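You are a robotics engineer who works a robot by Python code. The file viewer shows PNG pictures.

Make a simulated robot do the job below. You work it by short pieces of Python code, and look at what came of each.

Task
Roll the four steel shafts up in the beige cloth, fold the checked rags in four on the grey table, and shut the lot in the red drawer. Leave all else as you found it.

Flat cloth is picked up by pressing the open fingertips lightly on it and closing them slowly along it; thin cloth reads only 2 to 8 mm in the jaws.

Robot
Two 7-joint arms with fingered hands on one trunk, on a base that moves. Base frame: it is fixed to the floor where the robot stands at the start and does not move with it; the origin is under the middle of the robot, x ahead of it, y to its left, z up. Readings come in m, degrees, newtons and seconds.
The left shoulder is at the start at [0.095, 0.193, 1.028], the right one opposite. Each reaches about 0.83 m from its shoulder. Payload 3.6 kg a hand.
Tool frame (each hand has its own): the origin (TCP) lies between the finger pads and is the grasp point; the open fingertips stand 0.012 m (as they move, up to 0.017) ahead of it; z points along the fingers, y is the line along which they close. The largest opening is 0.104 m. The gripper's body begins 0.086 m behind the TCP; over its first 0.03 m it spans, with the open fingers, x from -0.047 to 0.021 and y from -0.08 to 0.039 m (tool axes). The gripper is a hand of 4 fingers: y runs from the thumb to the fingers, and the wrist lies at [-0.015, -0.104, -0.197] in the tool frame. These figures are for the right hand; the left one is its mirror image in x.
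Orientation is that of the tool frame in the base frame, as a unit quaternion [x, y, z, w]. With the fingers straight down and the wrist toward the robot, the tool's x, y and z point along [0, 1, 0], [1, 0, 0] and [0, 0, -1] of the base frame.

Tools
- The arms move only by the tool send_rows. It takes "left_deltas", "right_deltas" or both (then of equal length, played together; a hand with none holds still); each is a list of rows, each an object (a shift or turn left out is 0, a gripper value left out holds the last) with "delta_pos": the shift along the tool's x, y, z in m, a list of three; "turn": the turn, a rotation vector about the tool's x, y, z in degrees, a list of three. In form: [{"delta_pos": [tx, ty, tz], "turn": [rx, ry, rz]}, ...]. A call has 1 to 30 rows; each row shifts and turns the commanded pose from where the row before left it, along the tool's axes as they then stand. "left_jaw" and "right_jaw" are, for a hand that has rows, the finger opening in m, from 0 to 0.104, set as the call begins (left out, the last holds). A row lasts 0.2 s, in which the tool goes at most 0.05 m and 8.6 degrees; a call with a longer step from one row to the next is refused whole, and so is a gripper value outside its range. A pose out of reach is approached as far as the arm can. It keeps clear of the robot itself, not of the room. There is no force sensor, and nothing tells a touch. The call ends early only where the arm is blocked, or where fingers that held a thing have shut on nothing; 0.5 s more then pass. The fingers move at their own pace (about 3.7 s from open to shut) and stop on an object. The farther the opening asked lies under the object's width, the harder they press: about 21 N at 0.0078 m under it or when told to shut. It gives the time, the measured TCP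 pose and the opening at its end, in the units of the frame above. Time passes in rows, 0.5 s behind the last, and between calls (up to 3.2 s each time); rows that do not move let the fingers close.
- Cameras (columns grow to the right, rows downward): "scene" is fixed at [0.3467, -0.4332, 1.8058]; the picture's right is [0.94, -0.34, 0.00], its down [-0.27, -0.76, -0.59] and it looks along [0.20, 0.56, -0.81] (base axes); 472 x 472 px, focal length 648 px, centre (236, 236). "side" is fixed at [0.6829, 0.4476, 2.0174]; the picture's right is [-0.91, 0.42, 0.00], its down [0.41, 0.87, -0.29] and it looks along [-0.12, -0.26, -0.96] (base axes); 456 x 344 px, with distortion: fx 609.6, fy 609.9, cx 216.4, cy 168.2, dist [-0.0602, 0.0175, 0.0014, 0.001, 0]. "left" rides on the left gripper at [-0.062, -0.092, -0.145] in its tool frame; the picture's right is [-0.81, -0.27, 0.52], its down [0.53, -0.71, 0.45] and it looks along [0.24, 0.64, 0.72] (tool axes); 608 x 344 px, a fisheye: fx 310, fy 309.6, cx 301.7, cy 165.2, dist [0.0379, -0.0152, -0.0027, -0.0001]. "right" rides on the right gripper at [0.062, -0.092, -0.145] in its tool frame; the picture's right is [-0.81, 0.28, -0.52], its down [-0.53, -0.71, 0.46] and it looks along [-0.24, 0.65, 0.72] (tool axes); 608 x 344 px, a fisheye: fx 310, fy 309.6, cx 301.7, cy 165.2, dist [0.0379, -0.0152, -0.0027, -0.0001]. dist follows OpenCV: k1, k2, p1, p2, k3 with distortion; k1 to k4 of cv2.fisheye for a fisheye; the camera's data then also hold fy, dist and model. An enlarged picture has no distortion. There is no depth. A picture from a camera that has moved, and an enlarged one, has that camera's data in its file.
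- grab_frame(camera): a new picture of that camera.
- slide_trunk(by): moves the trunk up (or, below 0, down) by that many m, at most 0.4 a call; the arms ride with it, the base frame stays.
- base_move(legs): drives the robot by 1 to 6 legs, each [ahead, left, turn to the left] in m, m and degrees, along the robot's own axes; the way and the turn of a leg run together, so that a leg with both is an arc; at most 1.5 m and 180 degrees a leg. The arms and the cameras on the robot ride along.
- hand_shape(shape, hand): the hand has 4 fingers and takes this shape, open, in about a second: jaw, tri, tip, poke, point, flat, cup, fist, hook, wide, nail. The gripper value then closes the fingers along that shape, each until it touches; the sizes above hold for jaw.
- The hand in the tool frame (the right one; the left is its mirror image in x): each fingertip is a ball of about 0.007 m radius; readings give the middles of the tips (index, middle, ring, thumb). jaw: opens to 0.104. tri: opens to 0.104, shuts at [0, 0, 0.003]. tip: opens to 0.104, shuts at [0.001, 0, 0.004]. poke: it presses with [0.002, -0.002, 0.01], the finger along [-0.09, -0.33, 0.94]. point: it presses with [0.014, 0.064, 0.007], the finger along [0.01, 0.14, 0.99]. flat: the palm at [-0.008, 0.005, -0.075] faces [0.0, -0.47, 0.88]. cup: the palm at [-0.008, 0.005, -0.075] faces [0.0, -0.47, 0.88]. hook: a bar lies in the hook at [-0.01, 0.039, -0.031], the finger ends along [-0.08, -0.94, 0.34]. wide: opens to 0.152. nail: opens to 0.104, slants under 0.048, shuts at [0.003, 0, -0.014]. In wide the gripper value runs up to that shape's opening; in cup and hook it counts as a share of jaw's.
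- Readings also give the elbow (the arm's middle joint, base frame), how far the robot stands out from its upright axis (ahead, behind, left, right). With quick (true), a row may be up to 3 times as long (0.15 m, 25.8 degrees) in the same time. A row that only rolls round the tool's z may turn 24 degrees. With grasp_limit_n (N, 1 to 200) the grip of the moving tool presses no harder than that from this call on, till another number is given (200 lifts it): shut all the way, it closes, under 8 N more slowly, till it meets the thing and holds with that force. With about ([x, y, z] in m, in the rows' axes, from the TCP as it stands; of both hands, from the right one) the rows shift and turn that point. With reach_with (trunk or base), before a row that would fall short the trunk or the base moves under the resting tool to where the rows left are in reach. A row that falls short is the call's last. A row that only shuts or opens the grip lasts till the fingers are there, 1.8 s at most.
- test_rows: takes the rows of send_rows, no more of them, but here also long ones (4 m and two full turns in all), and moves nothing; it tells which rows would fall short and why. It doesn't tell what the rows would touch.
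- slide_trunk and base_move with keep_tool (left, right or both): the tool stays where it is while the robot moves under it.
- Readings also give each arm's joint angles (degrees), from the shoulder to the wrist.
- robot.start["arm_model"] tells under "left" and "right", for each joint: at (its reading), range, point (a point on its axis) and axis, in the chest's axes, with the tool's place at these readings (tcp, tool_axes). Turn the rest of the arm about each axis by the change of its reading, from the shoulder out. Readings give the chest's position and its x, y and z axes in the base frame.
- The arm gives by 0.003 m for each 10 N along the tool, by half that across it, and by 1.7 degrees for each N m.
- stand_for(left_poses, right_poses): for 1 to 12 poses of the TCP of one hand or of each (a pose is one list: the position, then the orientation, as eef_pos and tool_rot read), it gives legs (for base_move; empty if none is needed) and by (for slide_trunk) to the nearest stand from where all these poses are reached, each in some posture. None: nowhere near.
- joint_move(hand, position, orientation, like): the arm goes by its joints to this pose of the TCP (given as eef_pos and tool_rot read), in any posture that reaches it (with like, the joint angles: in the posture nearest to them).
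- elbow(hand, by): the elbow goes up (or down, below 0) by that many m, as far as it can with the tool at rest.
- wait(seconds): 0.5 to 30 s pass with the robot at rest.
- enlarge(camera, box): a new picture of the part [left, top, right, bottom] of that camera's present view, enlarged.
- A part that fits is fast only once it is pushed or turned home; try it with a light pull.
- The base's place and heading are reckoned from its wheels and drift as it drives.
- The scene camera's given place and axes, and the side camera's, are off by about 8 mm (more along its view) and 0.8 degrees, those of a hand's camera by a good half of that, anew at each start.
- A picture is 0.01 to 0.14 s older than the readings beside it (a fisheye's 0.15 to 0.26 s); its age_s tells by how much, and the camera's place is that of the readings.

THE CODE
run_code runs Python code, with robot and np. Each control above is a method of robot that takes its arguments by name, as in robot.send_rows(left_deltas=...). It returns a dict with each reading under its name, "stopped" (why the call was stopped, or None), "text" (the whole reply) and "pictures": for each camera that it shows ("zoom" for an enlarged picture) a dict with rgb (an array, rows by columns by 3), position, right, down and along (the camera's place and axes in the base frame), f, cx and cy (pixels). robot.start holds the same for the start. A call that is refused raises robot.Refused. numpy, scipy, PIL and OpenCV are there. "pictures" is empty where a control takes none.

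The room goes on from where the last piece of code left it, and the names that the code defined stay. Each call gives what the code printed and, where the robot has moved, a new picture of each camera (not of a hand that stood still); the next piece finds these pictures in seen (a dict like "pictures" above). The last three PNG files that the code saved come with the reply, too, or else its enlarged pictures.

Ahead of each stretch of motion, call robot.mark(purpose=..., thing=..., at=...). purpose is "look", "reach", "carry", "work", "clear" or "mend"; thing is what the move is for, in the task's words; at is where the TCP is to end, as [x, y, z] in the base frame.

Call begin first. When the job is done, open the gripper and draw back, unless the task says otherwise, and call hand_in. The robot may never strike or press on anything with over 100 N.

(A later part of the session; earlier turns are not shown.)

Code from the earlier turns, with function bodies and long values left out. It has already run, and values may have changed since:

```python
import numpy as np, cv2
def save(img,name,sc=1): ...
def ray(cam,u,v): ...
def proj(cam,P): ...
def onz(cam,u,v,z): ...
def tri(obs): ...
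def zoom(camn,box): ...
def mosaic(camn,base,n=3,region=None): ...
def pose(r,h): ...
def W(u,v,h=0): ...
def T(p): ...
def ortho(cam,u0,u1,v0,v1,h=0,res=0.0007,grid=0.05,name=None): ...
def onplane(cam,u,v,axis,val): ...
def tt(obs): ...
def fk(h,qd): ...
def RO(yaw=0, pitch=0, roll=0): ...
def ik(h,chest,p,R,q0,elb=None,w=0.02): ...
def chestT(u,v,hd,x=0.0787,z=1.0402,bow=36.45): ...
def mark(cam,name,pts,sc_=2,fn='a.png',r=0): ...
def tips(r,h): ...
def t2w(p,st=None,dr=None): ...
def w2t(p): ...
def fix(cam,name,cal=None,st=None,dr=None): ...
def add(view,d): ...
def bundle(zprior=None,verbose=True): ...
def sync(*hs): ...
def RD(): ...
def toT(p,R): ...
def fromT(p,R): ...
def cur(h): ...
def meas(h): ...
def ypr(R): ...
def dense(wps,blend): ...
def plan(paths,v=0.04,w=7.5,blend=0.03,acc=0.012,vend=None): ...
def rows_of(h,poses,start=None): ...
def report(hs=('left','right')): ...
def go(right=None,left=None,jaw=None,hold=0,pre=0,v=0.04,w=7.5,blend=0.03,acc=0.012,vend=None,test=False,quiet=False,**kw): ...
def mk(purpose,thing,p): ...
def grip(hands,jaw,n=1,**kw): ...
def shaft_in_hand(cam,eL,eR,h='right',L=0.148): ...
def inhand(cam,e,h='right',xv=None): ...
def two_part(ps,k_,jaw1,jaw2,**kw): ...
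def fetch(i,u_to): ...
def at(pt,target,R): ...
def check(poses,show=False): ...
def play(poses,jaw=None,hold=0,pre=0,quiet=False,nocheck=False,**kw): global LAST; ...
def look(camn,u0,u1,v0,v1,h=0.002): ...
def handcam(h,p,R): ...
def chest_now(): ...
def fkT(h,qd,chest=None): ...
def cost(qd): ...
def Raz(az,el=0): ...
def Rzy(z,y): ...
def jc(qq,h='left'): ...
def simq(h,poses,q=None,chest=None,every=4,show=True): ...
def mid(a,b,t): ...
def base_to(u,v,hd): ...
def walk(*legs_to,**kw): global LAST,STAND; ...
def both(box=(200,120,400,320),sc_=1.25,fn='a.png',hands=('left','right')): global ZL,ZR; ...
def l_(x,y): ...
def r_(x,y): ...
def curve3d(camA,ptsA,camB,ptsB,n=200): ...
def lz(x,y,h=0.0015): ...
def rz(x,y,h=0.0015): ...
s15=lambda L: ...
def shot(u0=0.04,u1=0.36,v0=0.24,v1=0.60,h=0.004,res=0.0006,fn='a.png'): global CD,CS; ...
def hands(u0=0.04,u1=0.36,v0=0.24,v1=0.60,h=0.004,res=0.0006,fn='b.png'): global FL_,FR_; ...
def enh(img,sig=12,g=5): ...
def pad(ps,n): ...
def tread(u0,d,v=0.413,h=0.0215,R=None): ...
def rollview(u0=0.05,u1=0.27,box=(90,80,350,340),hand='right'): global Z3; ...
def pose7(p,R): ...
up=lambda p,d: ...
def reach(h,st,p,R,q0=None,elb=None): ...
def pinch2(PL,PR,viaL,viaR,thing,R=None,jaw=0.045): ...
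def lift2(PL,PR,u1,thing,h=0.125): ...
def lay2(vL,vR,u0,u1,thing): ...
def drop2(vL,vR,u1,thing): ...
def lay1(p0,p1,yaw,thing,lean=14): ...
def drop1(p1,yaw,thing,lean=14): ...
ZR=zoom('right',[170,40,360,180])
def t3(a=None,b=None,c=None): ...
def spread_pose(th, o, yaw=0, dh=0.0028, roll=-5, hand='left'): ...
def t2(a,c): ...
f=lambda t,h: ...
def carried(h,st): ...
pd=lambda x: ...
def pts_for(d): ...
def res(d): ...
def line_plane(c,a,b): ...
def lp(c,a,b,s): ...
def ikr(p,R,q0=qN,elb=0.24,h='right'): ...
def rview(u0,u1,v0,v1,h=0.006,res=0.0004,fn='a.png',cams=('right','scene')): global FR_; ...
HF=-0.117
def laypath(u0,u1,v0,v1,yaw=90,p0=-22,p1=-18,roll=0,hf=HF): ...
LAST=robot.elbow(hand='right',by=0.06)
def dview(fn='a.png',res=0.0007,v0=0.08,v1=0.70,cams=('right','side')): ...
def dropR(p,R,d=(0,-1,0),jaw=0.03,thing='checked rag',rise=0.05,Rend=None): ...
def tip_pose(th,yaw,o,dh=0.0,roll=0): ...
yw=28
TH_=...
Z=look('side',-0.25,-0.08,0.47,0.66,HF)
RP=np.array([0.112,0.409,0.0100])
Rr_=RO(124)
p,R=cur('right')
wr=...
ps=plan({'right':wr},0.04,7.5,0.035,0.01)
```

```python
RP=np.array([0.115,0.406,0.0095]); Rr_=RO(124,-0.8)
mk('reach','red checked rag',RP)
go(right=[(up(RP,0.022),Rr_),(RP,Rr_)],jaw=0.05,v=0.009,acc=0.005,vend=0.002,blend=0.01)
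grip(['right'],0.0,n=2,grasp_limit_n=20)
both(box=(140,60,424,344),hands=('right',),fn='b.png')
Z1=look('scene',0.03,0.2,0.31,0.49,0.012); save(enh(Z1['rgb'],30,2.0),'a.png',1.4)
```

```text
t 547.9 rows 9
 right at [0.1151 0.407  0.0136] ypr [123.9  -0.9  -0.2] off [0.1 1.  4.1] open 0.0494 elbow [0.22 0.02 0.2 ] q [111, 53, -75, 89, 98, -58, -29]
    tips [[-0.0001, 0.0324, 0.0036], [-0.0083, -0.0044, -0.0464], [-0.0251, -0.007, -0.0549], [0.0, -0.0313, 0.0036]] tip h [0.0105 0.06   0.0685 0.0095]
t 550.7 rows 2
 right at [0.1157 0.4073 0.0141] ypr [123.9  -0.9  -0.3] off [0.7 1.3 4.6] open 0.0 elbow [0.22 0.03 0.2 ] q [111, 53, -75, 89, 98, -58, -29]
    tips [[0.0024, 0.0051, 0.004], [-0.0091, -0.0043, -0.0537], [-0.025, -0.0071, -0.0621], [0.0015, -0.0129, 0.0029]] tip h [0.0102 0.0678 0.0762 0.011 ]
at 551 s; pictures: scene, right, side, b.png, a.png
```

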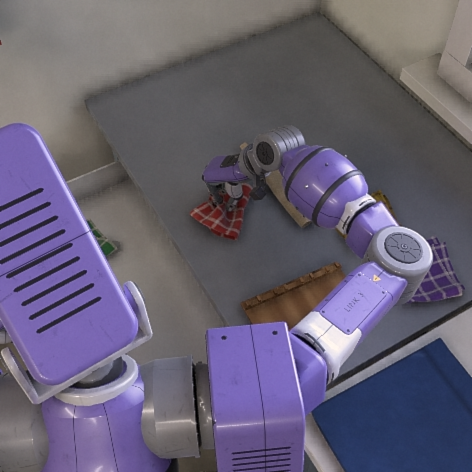

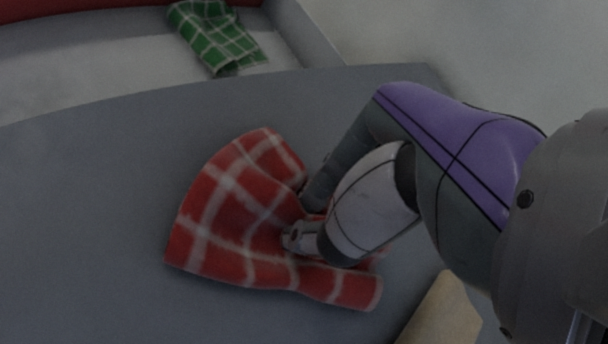

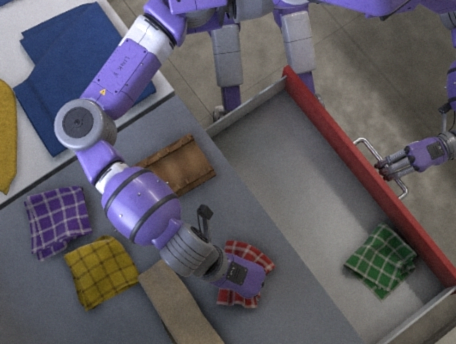

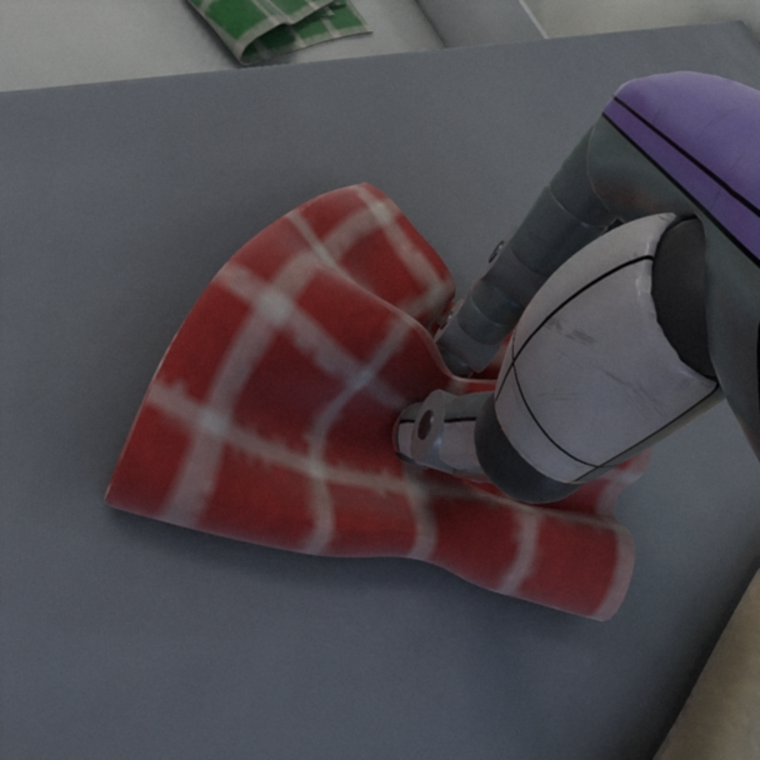

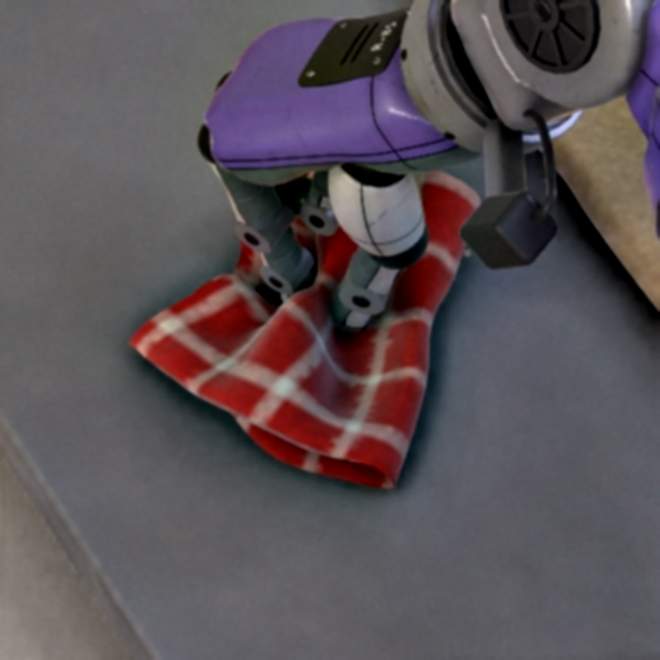

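```python
mk('carry','red checked rag',(0.105,0.412,0.075))
go(right=[(up(RP,0.035),Rr_),((0.108,0.41,0.075),RO(120))],v=0.014,acc=0.005,blend=0.02)
both(box=(140,60,424,344),hands=('right',),fn='b.png')
Z1=look('scene',0.03,0.2,0.31,0.49,0.05); save(enh(Z1['rgb'],30,2.0),'a.png',1.4)
Z2=zoom('left',[180,0,330,130]); save(enh(Z2['rgb'],30,2.0),'c.png',1.2)
```

```text
t 552.8 rows 8
 right at [0.1085 0.4106 0.0757] ypr [119.9   0.1  -0.1] off [0.5 0.6 0.7] open 0.0 elbow [0.22 0.03 0.23] q [120, 53, -76, 92, 97, -64, -18]
    tips [[0.0024, 0.0051, 0.004], [-0.0087, -0.0022, -0.0586], [-0.0252, -0.0045, -0.066], [-0.0004, -0.0139, 0.0036]] tip h [0.0717 0.1343 0.1417 0.0721]
at 555 s; pictures: scene, right, side, b.png, a.png, c.png
```

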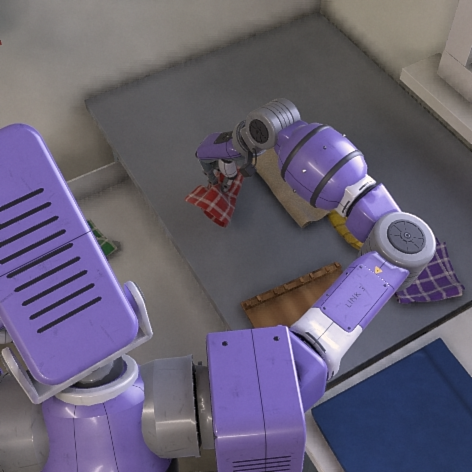

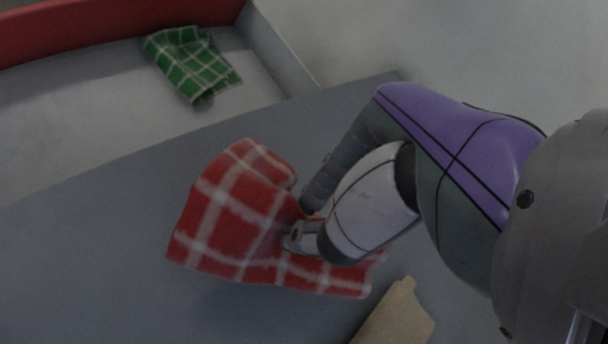

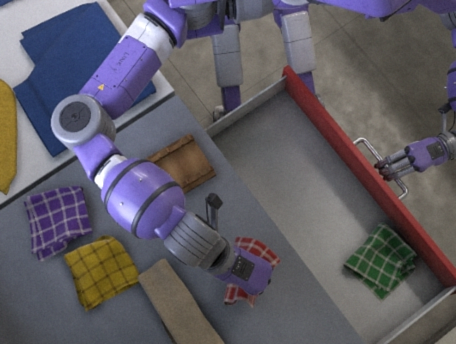

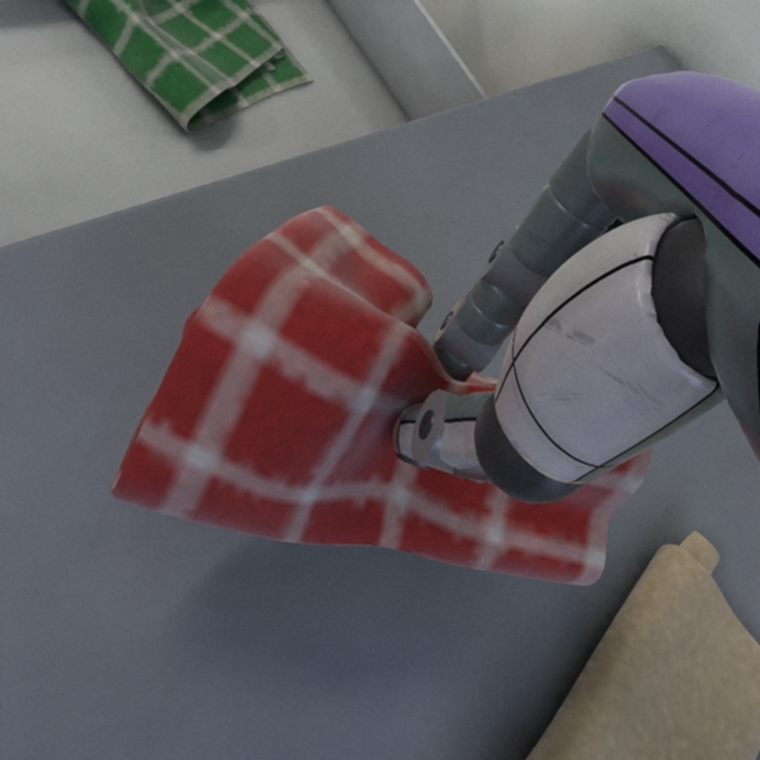

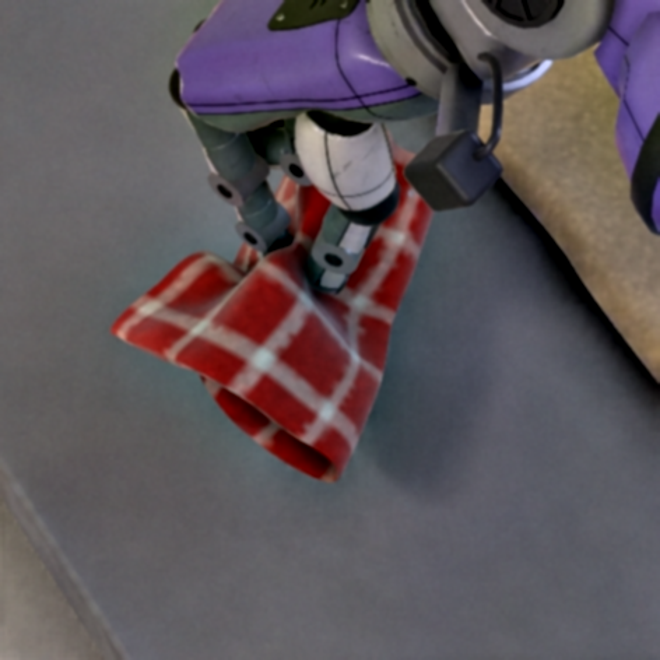

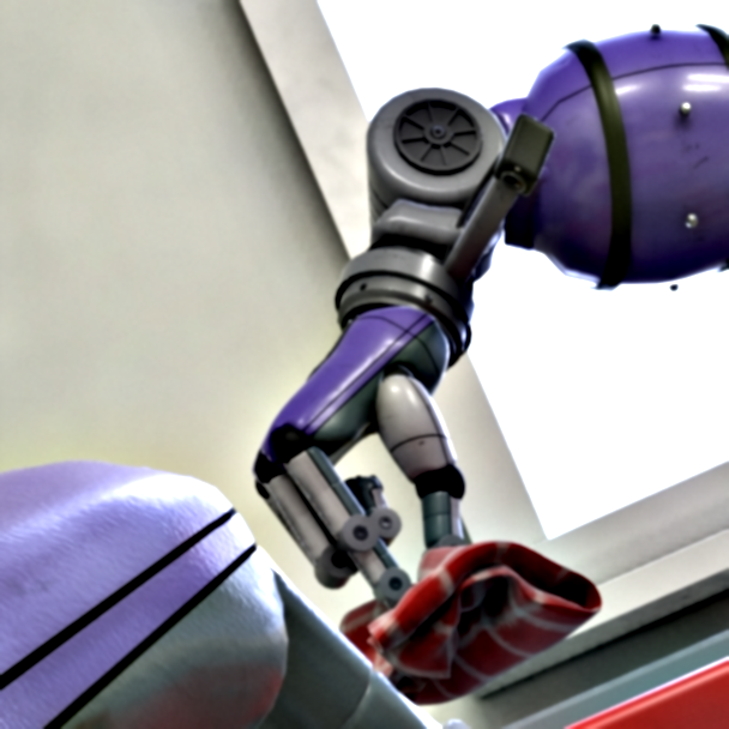

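```python
RD_=np.array([-0.038,0.598,HF+0.0125]); Rd=RO(90,-1,-17)
wr=[((0.03,0.50,0.085),RO(104,0,-3)),((-0.07,0.60,0.06),RO(92,0,-8)),((-0.078,0.616,-0.02),RO(90,0,-13)),((-0.062,0.616,HF+0.052),Rd),((-0.042,0.608,HF+0.028),Rd),(RD_,Rd)]
ps=plan({'right':wr},0.028,7.5,0.025,0.006,0.002); ok=check(ps,True); o=simq('right',ps['right'],every=4)
# hand envelope against the table edge
ENV=np.array([[x,y,z] for x,y,z in [(-0.035,-0.004,-0.06),(-0.036,0.03,-0.05),(-0.04,0.04,-0.075),(-0.047,0.0,-0.09),(-0.047,-0.03,-0.115),(-0.047,-0.05,-0.13),(-0.055,-0.08,-0.16),(0.024,0,-0.09)]])
def edge_clear(poses):
    m=[]
    for p,R in poses:
        q=p+R.apply(ENV); du=np.maximum(-0.002-q[:,0],0); dh=np.maximum(np.maximum(q[:,2],-0.028-q[:,2]),0); m.append(np.hypot(du,dh).min())
    return np.round(m,3)
print(edge_clear(ps['right']))
```

```text
every row is in reach
right fingertips at the last pose, as now bent (base frame): [[0.411, 0.501, 0.673], [0.404, 0.493, 0.736], [0.418, 0.493, 0.748], [0.415, 0.483, 0.674]]
right 0 [116.  52. -70.  92.  94. -66. -17.] tcp [0.11 0.41 0.08] elbow [0.21 0.05 0.22] wrist [0.17 0.33 0.27] err 0.0
right 4 [113.  39. -64.  90.  76. -70.   2.] tcp [0.06 0.47 0.08] elbow [0.18 0.11 0.2 ] wrist [0.1  0.37 0.28] err 0.0
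right 8 [116.  20. -69.  78.  59. -72.  21.] tcp [-0.02  0.55  0.07] elbow [0.11 0.19 0.21] wrist [-0.01  0.44  0.27] err 0.0
right 12 [115.   2. -74.  58.  46. -68.  28.] tcp [-0.07  0.61  0.02] elbow [0.02 0.24 0.2 ] wrist [-0.09  0.5   0.22] err 0.0001
right 16 [108.  -3. -75.  49.  34. -62.  28.] tcp [-0.07  0.62 -0.05] elbow [-0.01  0.24  0.16] wrist [-0.11  0.51  0.14] err 0.0001
right 20 [102.  -1. -72.  50.  29. -59.  27.] tcp [-0.04  0.61 -0.09] elbow [0.   0.22 0.13] wrist [-0.09  0.5   0.1 ] err 0.0001
right 24 [100.   1. -71.  52.  26. -59.  27.] tcp [-0.04  0.6  -0.1 ] elbow [0.01 0.22 0.12] wrist [-0.08  0.49  0.09] err 0.0001
[0.125 0.126 0.128 0.13  0.133 0.135 0.134 0.131 0.126 0.122 0.12  0.111 0.092 0.076 0.063 0.052 0.044 0.038 0.031 0.025 0.021 0.02  0.018 0.018
 0.017]
at 556 s; pictures: scene, side
```

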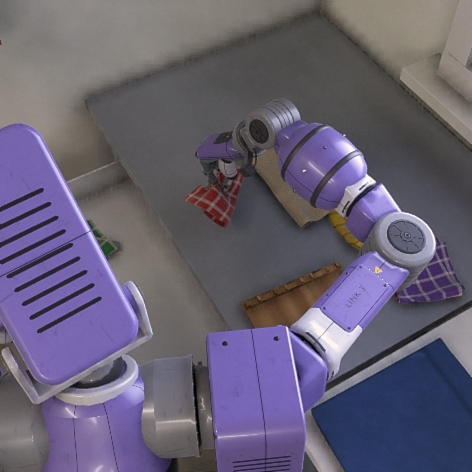

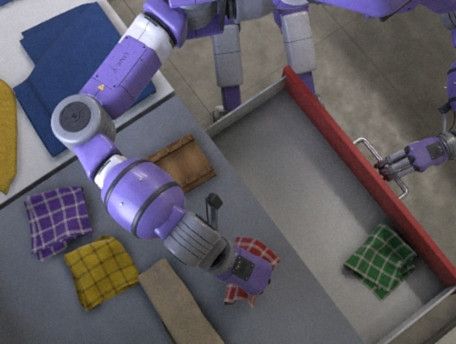

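```python
Rd=RO(90,-1,-15)
wr=[((0.03,0.50,0.085),RO(104,0,-3)),((-0.07,0.60,0.06),RO(92,0,-8)),((-0.078,0.616,-0.02),RO(90,0,-13)),((-0.062,0.616,HF+0.055),Rd),((-0.043,0.610,HF+0.030),Rd),(RD_,Rd)]
mk('carry','red checked rag',RD_)
go(right=wr,v=0.028,acc=0.006,vend=0.002,blend=0.025)
both(box=(140,60,424,344),hands=('right',),fn='b.png')
Z1=look('scene',-0.11,0.03,0.52,0.68,HF); save(enh(Z1['rgb'],30,2.0),'a.png',1.4)
```

```text
t 560.9 rows 25
 right at [-0.0381  0.5991 -0.1023] ypr [ 90.1  -1.3 -14.9] off [-0.1  1.1  2.2] open 0.0 elbow [0.04 0.22 0.16] q [111, 3, -96, 52, 45, -51, 39]
    tips [[0.0024, 0.0051, 0.004], [-0.0087, -0.0022, -0.0586], [-0.0252, -0.0045, -0.066], [-0.0011, -0.0143, 0.0032]] tip h [-0.1067 -0.0435 -0.0322 -0.1054]
at 561 s; pictures: scene, right, side, b.png, a.png
```

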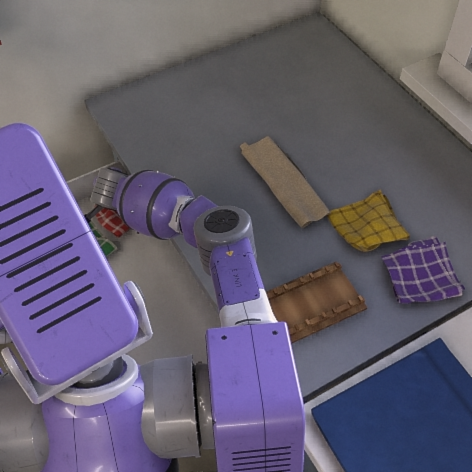

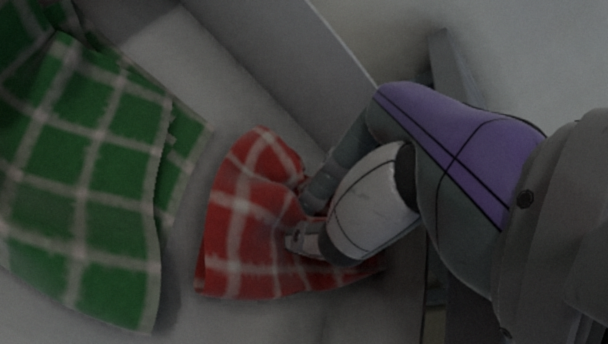

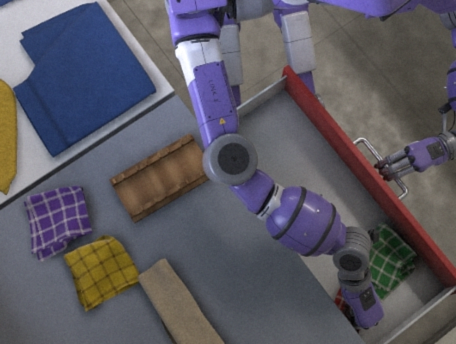

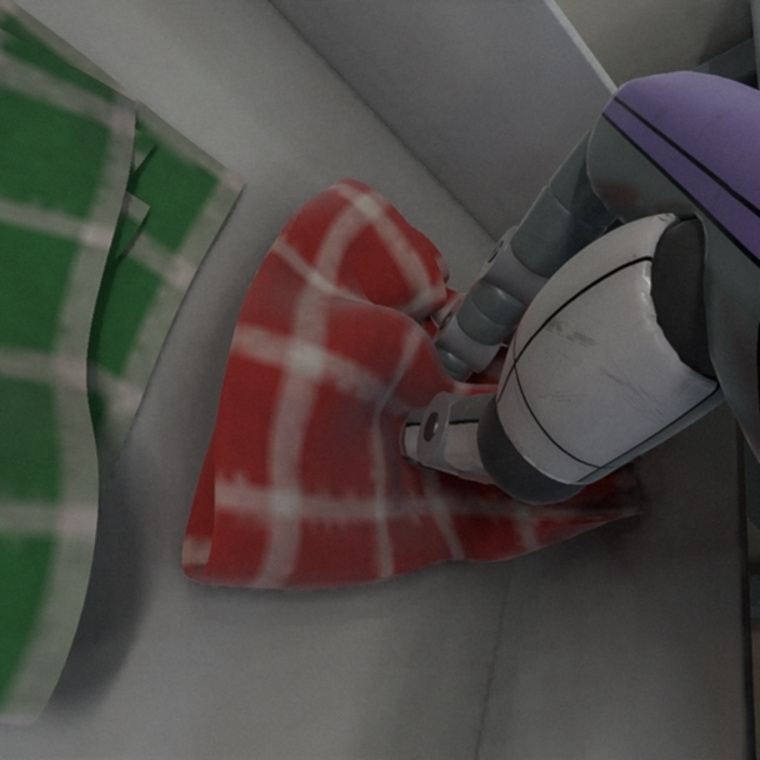

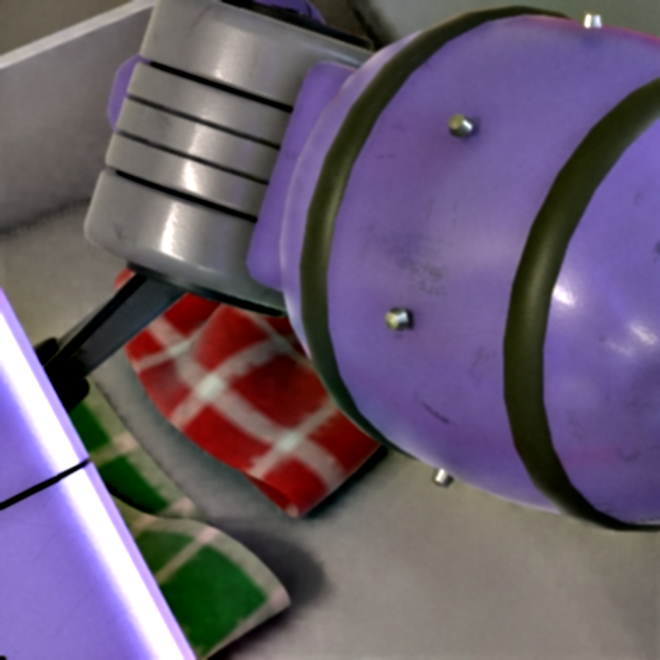

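```python
cr=fix(ZR,'right')
for a,b in [(505,580),(480,750)]: print('line',np.round(onplane(cr,a/1.25,b/1.25,2,HF),4))
for a,b in [(748,600),(750,750)]: print('top',np.round(onplane(cr,a/1.25,b/1.25,2,-0.045),4))
for a,b in [(300,30),(480,220)]: print('far wall foot',np.round(onplane(cr,a/1.25,b/1.25,2,HF),4))
for a,b in [(185,575),(340,182),(243,185)]: print('cloth',np.round(onplane(cr,a/1.25,b/1.25,2,HF+0.006),4))
Z2=zoom('right',[280,180,480,344]); save(enh(Z2['rgb'],40,3.0),'a.png',1.5)
img=robot.grab_frame(camera='right')['pictures']['right']['rgb']; save(np.clip(img.astype(float)*2,0,255).astype(np.uint8),'b.png',2)
```

```text
line [ 0.0169  0.5725 -0.117 ]
line [ 0.0198  0.5312 -0.117 ]
top [ 0.0139  0.5644 -0.045 ]
top [ 0.0123  0.5364 -0.045 ]
far wall foot [-0.1219  0.6803 -0.117 ]
far wall foot [-0.033   0.6809 -0.117 ]
cloth [-0.077   0.5324 -0.111 ]
cloth [-0.0887  0.638  -0.111 ]
cloth [-0.1099  0.6134 -0.111 ]
at 561 s; pictures: a.png, b.png
```

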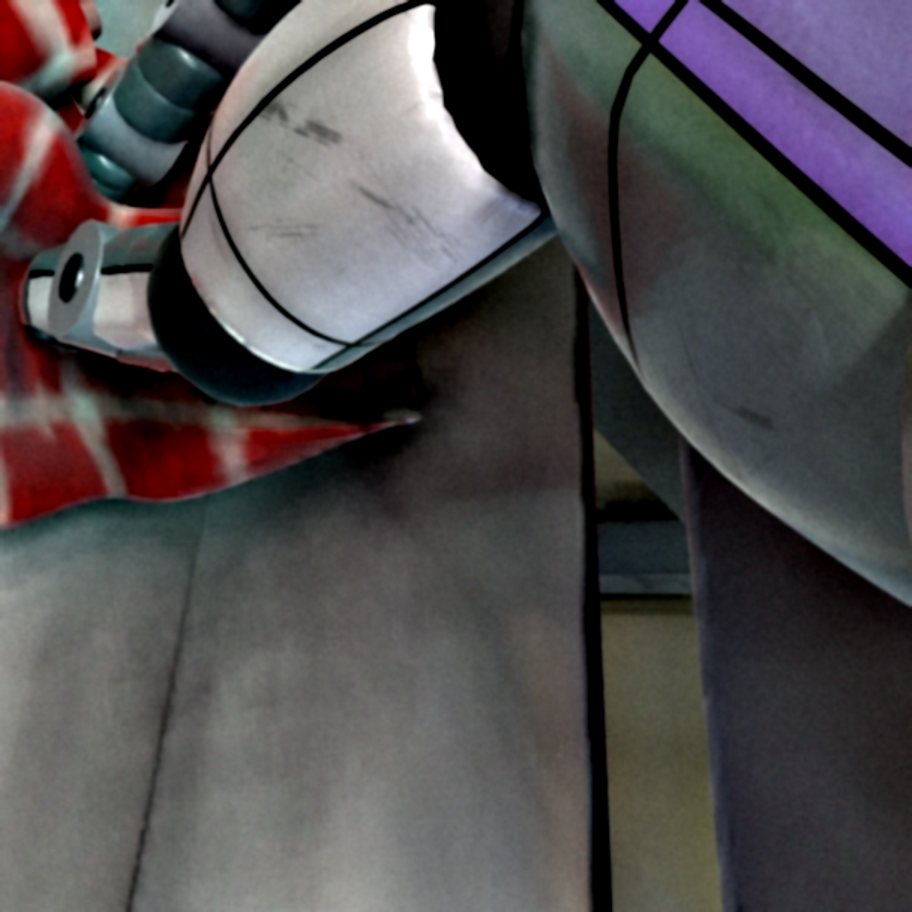

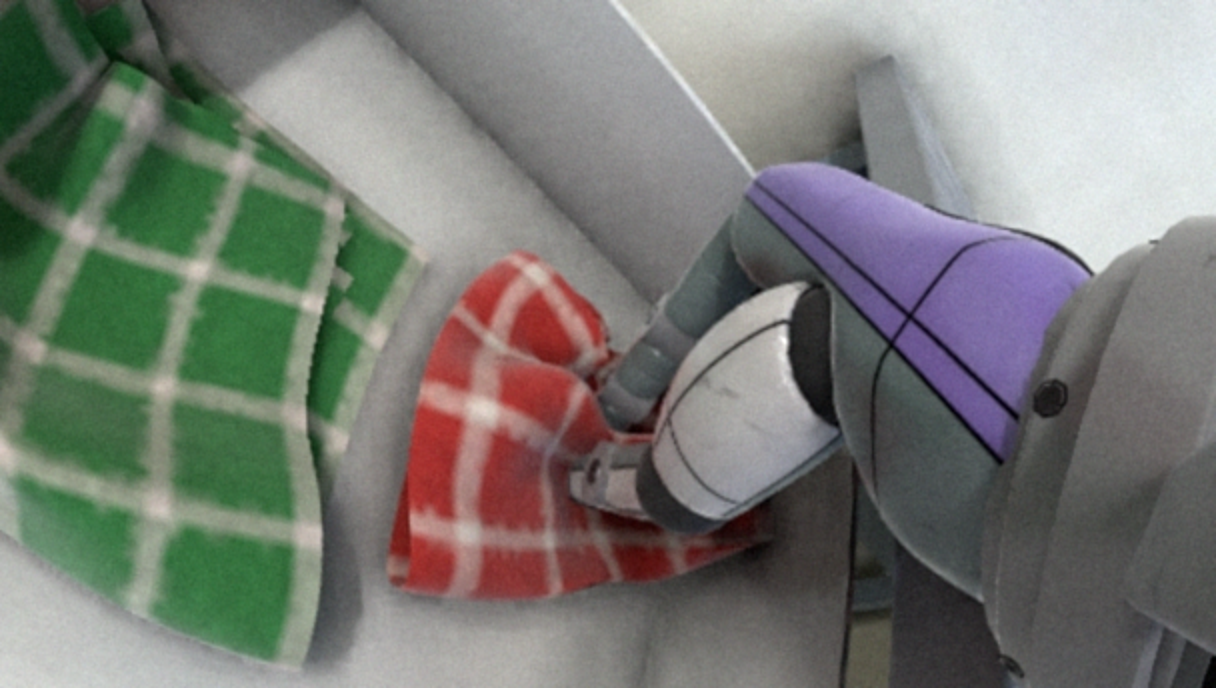

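```python
RD2=np.array([-0.0535,0.601,HF+0.0128]); Rd=RO(90,-1,-8)
mk('carry','red checked rag',RD2)
go(right=[(RD2,Rd)],v=0.008,w=3,acc=0.004)
mk('work','red checked rag',RD2)
grip(['right'],0.056,n=9)
both(box=(140,60,424,344),hands=('right',),fn='b.png')
```

```text
t 562.3 rows 5
 right at [-0.0528  0.6016 -0.1025] ypr [89.9 -1.1 -8.3] off [0.7 0.6 1.7] open 0.0 elbow [0.04 0.22 0.16] q [110, 3, -92, 51, 50, -48, 36]
    tips [[0.0024, 0.0051, 0.004], [-0.0087, -0.0022, -0.0586], [-0.0252, -0.0045, -0.066], [-0.0011, -0.0143, 0.0032]] tip h [-0.1067 -0.0433 -0.0337 -0.1058]
t 565.2 rows 9
 right at [-0.053   0.6018 -0.1031] ypr [89.9 -1.  -8.2] off [0.5 0.8 1.1] open 0.0237 elbow [0.04 0.22 0.16] q [110, 3, -92, 50, 50, -48, 36]
    tips [[0.0005, 0.0189, 0.004], [-0.0081, -0.0041, -0.0502], [-0.0253, -0.0067, -0.0574], [0.0003, -0.019, 0.0028]] tip h [-0.1068 -0.0523 -0.0428 -0.1062]
at 565 s; pictures: scene, right, side, b.png
```

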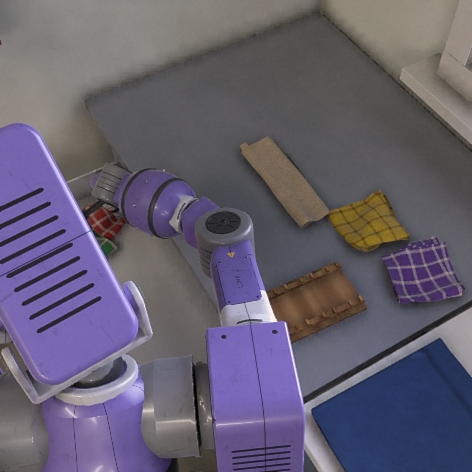

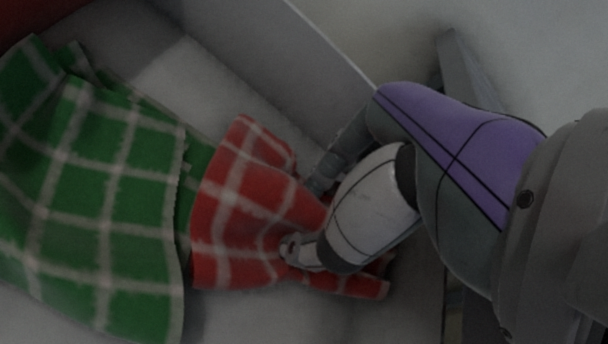

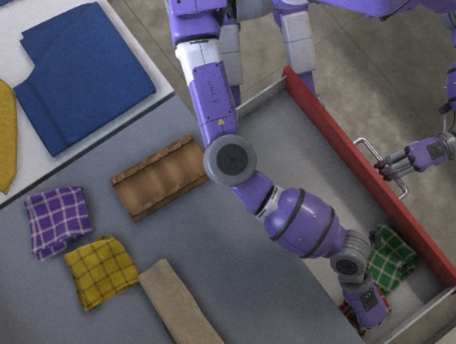

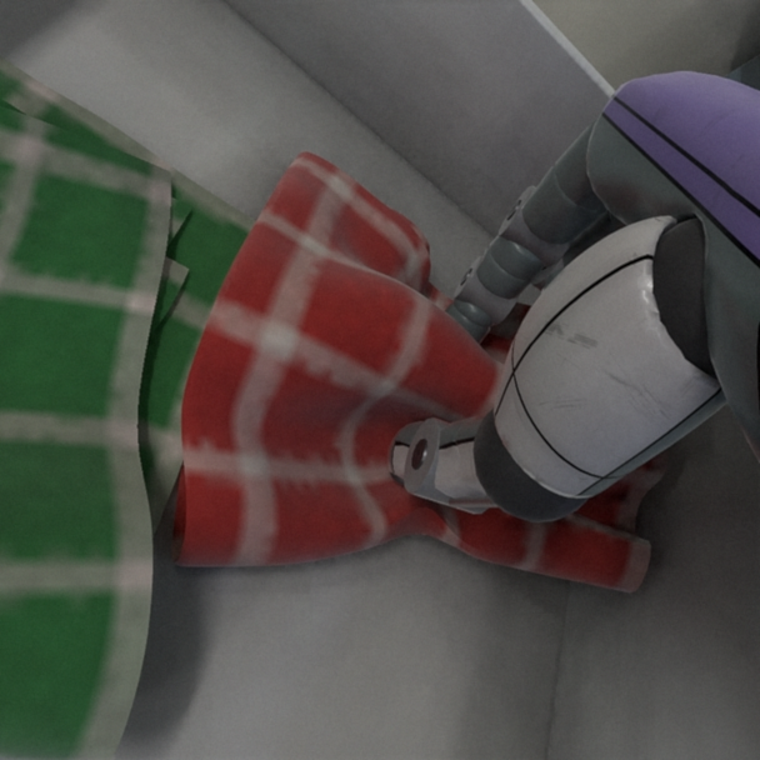

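```python
grip(['right'],0.058,n=5)
both(box=(140,60,424,344),hands=('right',),fn='b.png')
```

```text
t 567.3 rows 5
 right at [-0.0532  0.6017 -0.1035] ypr [89.9 -1.  -8.2] off [0.3 0.7 0.7] open 0.026 elbow [0.04 0.22 0.16] q [110, 3, -92, 50, 50, -48, 36]
    tips [[0.0003, 0.0189, 0.0024], [-0.0081, -0.0031, -0.056], [-0.0253, -0.0056, -0.0623], [0.0004, -0.0175, 0.0026]] tip h [-0.1056 -0.047  -0.0383 -0.1064]
at 567 s; pictures: scene, side, b.png
```

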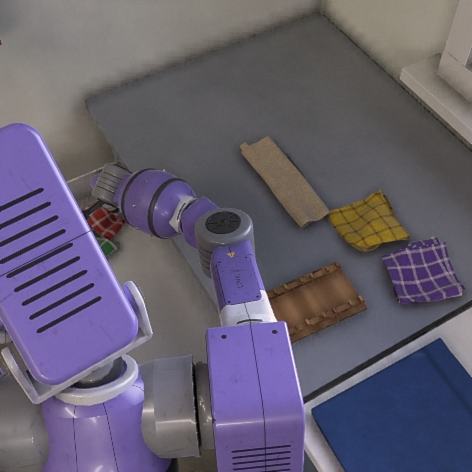

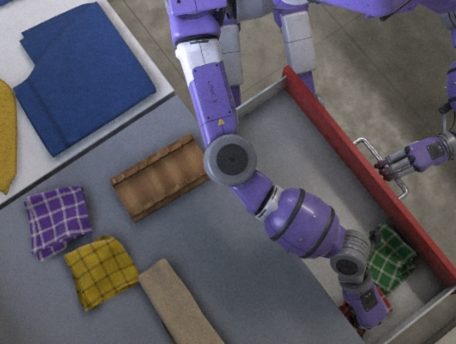

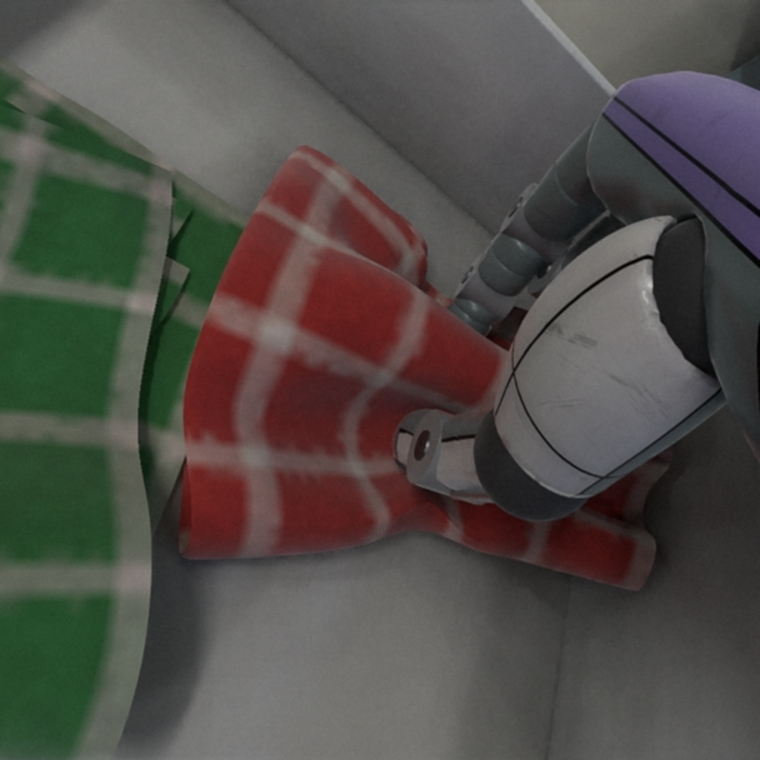

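```python
print(LAST['text'])
img=robot.grab_frame(camera='right')['pictures']['right']['rgb']; save(np.clip(img.astype(float)*2,0,255).astype(np.uint8),'b.png',2)
Z=look('side',-0.12,0.0,0.52,0.68,HF+0.03); save(enh(Z['rgb'],30,2.5),'c.png',1.8)
Z1=look('scene',-0.11,0.03,0.52,0.68,HF+0.03); save(enh(Z1['rgb'],30,2.0),'a.png',1.4)
```

```text
time: 567.3
left_eef_pos: [0.1923, 0.2424, 0.6976]
left_tool_rot: [0.626, 0.645, 0.239, 0.367]
left_opening: 0.0008
left_shape: jaw
left_fingertips: [[-0.0058, 0.0079, 0.004], [0.011, 0.0029, 0.0022], [0.0271, 0.0012, -0.0009], [0.0013, -0.003, 0.002]]
left_joint angles: [31.4, 49.9, -13.4, 92.8, 141.5, -67.4, -93.7]
left_elbow: [-0.128, 0.019, 0.822]
right_eef_pos: [0.3966, 0.4974, 0.6775]
right_tool_rot: [-0.079, 0.994, 0.014, 0.071]
right_opening: 0.026
right_shape: tip
right_fingertips: [[0.0003, 0.0189, 0.0024], [-0.0081, -0.0031, -0.056], [-0.0253, -0.0056, -0.0623], [0.0004, -0.0175, 0.0026]]
right_joint angles: [110.2, 2.9, -92.4, 50.5, 50.2, -48.0, 36.2]
right_elbow: [0.533, 0.14, 0.941]
right joints allow a turn about the tool's z of: [50.0, -30.0]
trunk travel left (down, up): [-0.257, 0.279]
robot x, y, heading: [0.2551, -0.1942, 74.9]
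stands out: [0.75, 0.29, 0.5, 0.26]
chest position: [0.2775, -0.118, 1.0414]
chest axes: [[0.2105, 0.7768, -0.5935], [-0.9652, 0.2614, -0.0002], [0.155, 0.5729, 0.8048]]
at 567 s; pictures: b.png, c.png, a.png
```

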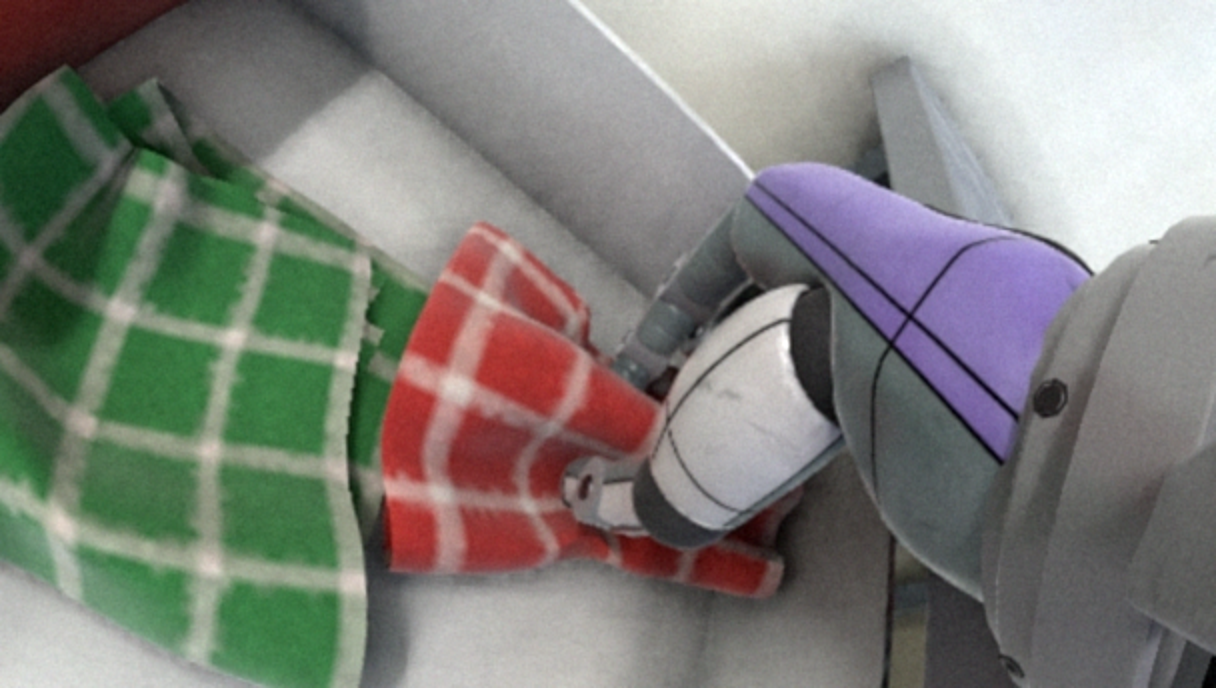

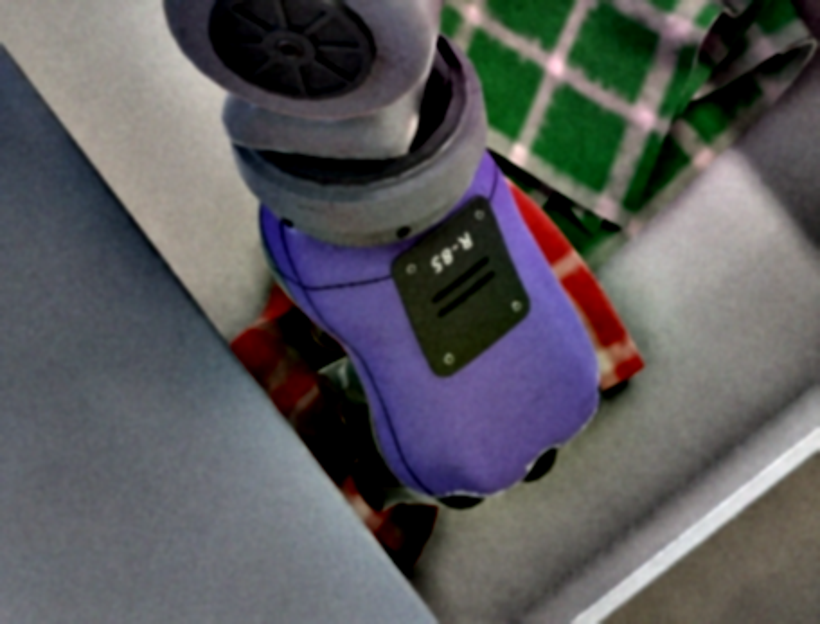

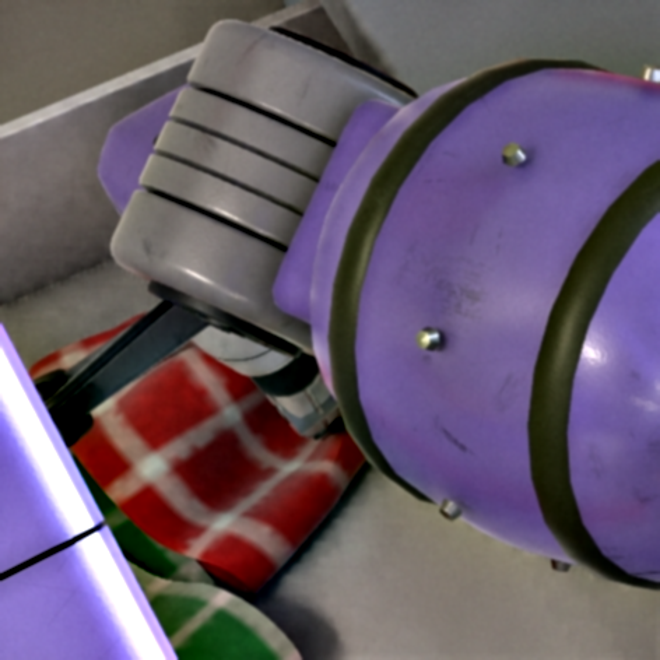

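```python
play({'right':[(RD2+[0,-0.002,0.0015],Rd)]},jaw=0.066,hold=6,nocheck=True)
both(box=(140,60,424,344),hands=('right',),fn='b.png')
```

```text
t 569.0 rows 7
 right at [-0.0528  0.6    -0.102 ] ypr [89.9 -1.1 -8.3] off [0.7 1.  0.7] open 0.0655 elbow [0.04 0.22 0.16] q [110, 3, -92, 52, 50, -48, 37]
    tips [[0.0001, 0.0403, 0.0036], [-0.0091, -0.0039, -0.0465], [-0.0245, -0.0067, -0.0553], [-0.0002, -0.0413, 0.0029]] tip h [-0.1048 -0.0548 -0.0439 -0.1056]
at 569 s; pictures: scene, right, side, b.png
```

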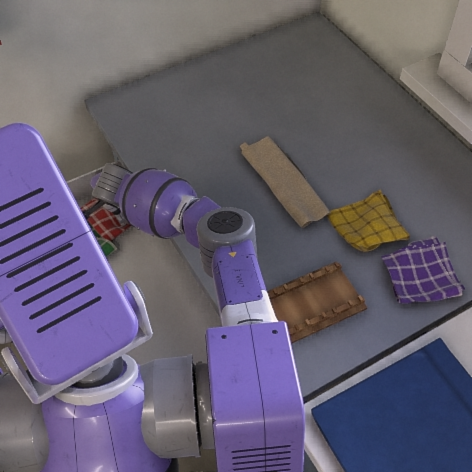

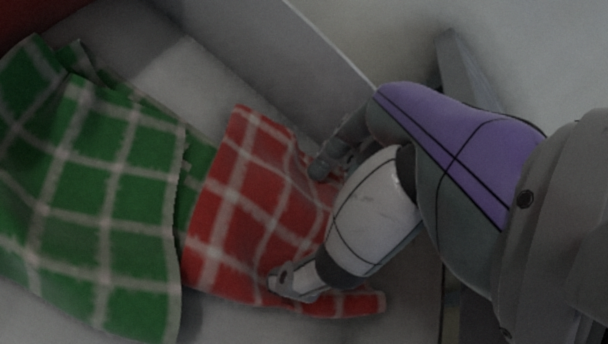

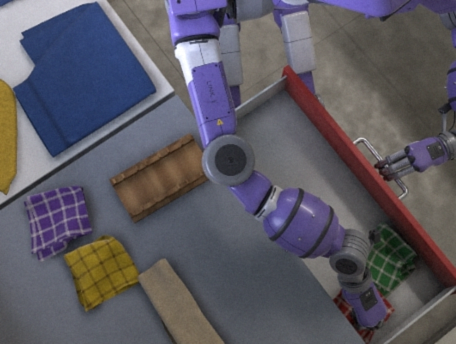

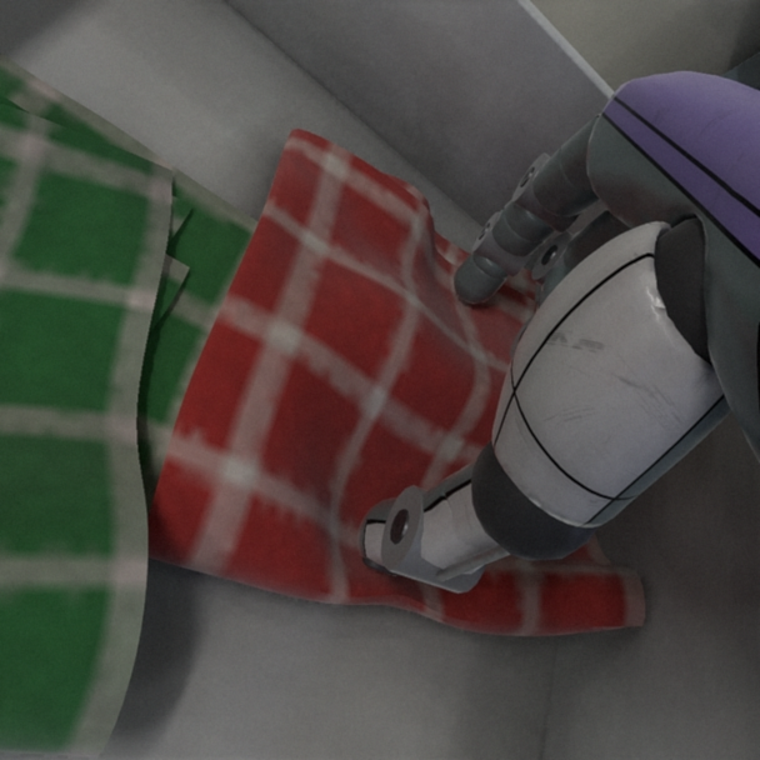

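```python
def tr(h,wps,v=0.12,w=25):
    ps=plan({h:wps},v,w,0.001,1.0)[h]
    st=max(1,int(np.ceil(len(ps)/30))); r=robot.test_rows(**{h+'_deltas':rows_of(h,ps[::-1][::st][::-1])[0]}); return r['text'].split('\n')[0]
p,R=cur('right')
pre=[((-0.075,0.59,0.07),RO(90)),((0.15,0.45,0.09),RO(30)),((0.262,0.417,0.012),RO(0)),((0.26,0.417,0.09),RO(0))]
print(tr('right',pre))
for yaw,pit,v1 in [(45,0,0.222),(45,10,0.222),(50,0,0.24),(45,0,0.27),(45,0,0.32)]:
    print(yaw,pit,v1,tr('right',pre+[((-0.05,0.36,0.10),RO(yaw)),((-0.12,v1+0.10,0.0),RO(yaw)),((-0.12,v1+0.09,HF+0.075),RO(yaw,pit)),((-0.12,v1,HF+0.013),RO(yaw,pit))]))
    q,e,pts=ikr((-0.12,v1,HF+0.013),RO(yaw,pit),elb=0.17); print('    ',np.round(q).astype(int).tolist(),round(e,3),np.round(pts[3],2),np.round(pts[5],2))
```

```text
every row is in reach
45 0 0.222 every row is in reach
     [114, 16, -122, 140, 38, -110, 150] 0.0 [0.09 0.19 0.17] [-0.18  0.14  0.09]
45 10 0.222 every row is in reach
     [113, 24, -114, 139, 42, -102, 140] 0.0 [0.12 0.16 0.17] [-0.16  0.16  0.11]
50 0 0.24 every row is in reach
     [114, 18, -120, 138, 34, -107, 141] 0.0 [0.1  0.19 0.17] [-0.18  0.15  0.09]
45 0 0.27 every row is in reach
     [114, 17, -116, 132, 38, -106, 140] 0.0 [0.1  0.19 0.17] [-0.18  0.19  0.09]
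45 0 0.32 every row is in reach
     [113, 17, -111, 123, 38, -102, 132] 0.0 [0.09 0.19 0.17] [-0.18  0.24  0.09]
at 569 s; pictures: scene, side
```

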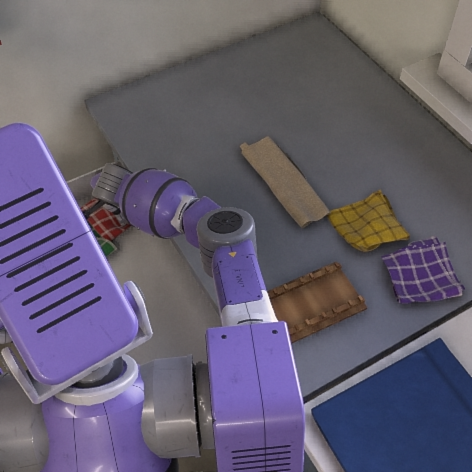

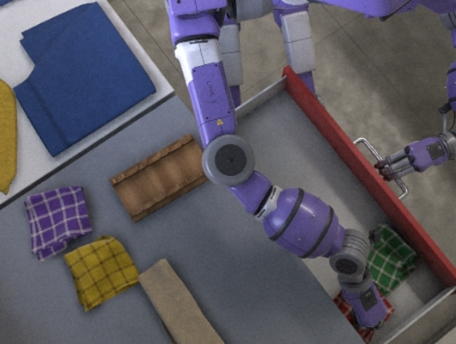

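```python
p,R=cur('right'); LP=np.array([0.2625,0.417,0.0112])
wr=[(p+[-0.004,0,0.03],R),((-0.07,0.595,0.0),RO(88,0,-8)),((-0.045,0.565,0.07),RO(76,0,-3)),((0.14,0.47,0.085),RO(30)),((0.25,0.425,0.075),RO(3)),(up(LP,0.048),RO(0))]
ps=plan({'right':wr},0.04,7.5,0.03,0.01); print(edge_clear(ps['right'])[:10])
mk('reach','roll of shafts in the beige cloth',up(LP,0.048))
play(ps)
LAST=robot.hand_shape(shape='jaw',hand='right')
rview(-0.26,0.03,0.44,0.69,HF+0.006,0.0004,'b.png',('side','scene'))
rview(0.19,0.34,0.26,0.57,0.012,0.0004,'a.png',('right','scene'))
```

```text
[0.018 0.024 0.029 0.045 0.074 0.101 0.121 0.125 0.127 0.129]
t 573.2 rows 19
 right at [0.2632 0.4173 0.0594] ypr [-0.   0.2  0. ] off [0.7 0.3 0.2] open 0.0655 elbow [0.19 0.1  0.24] q [123, 39, -82, 73, 49, -99, 95]
    tips [[0.0001, 0.0403, 0.0036], [-0.0091, -0.0039, -0.0465], [-0.0245, -0.0067, -0.0553], [-0.0002, -0.0413, 0.0029]] tip h [0.0557 0.1059 0.1147 0.0566]
at 574 s; pictures: scene, right, side, b.png, a.png
```

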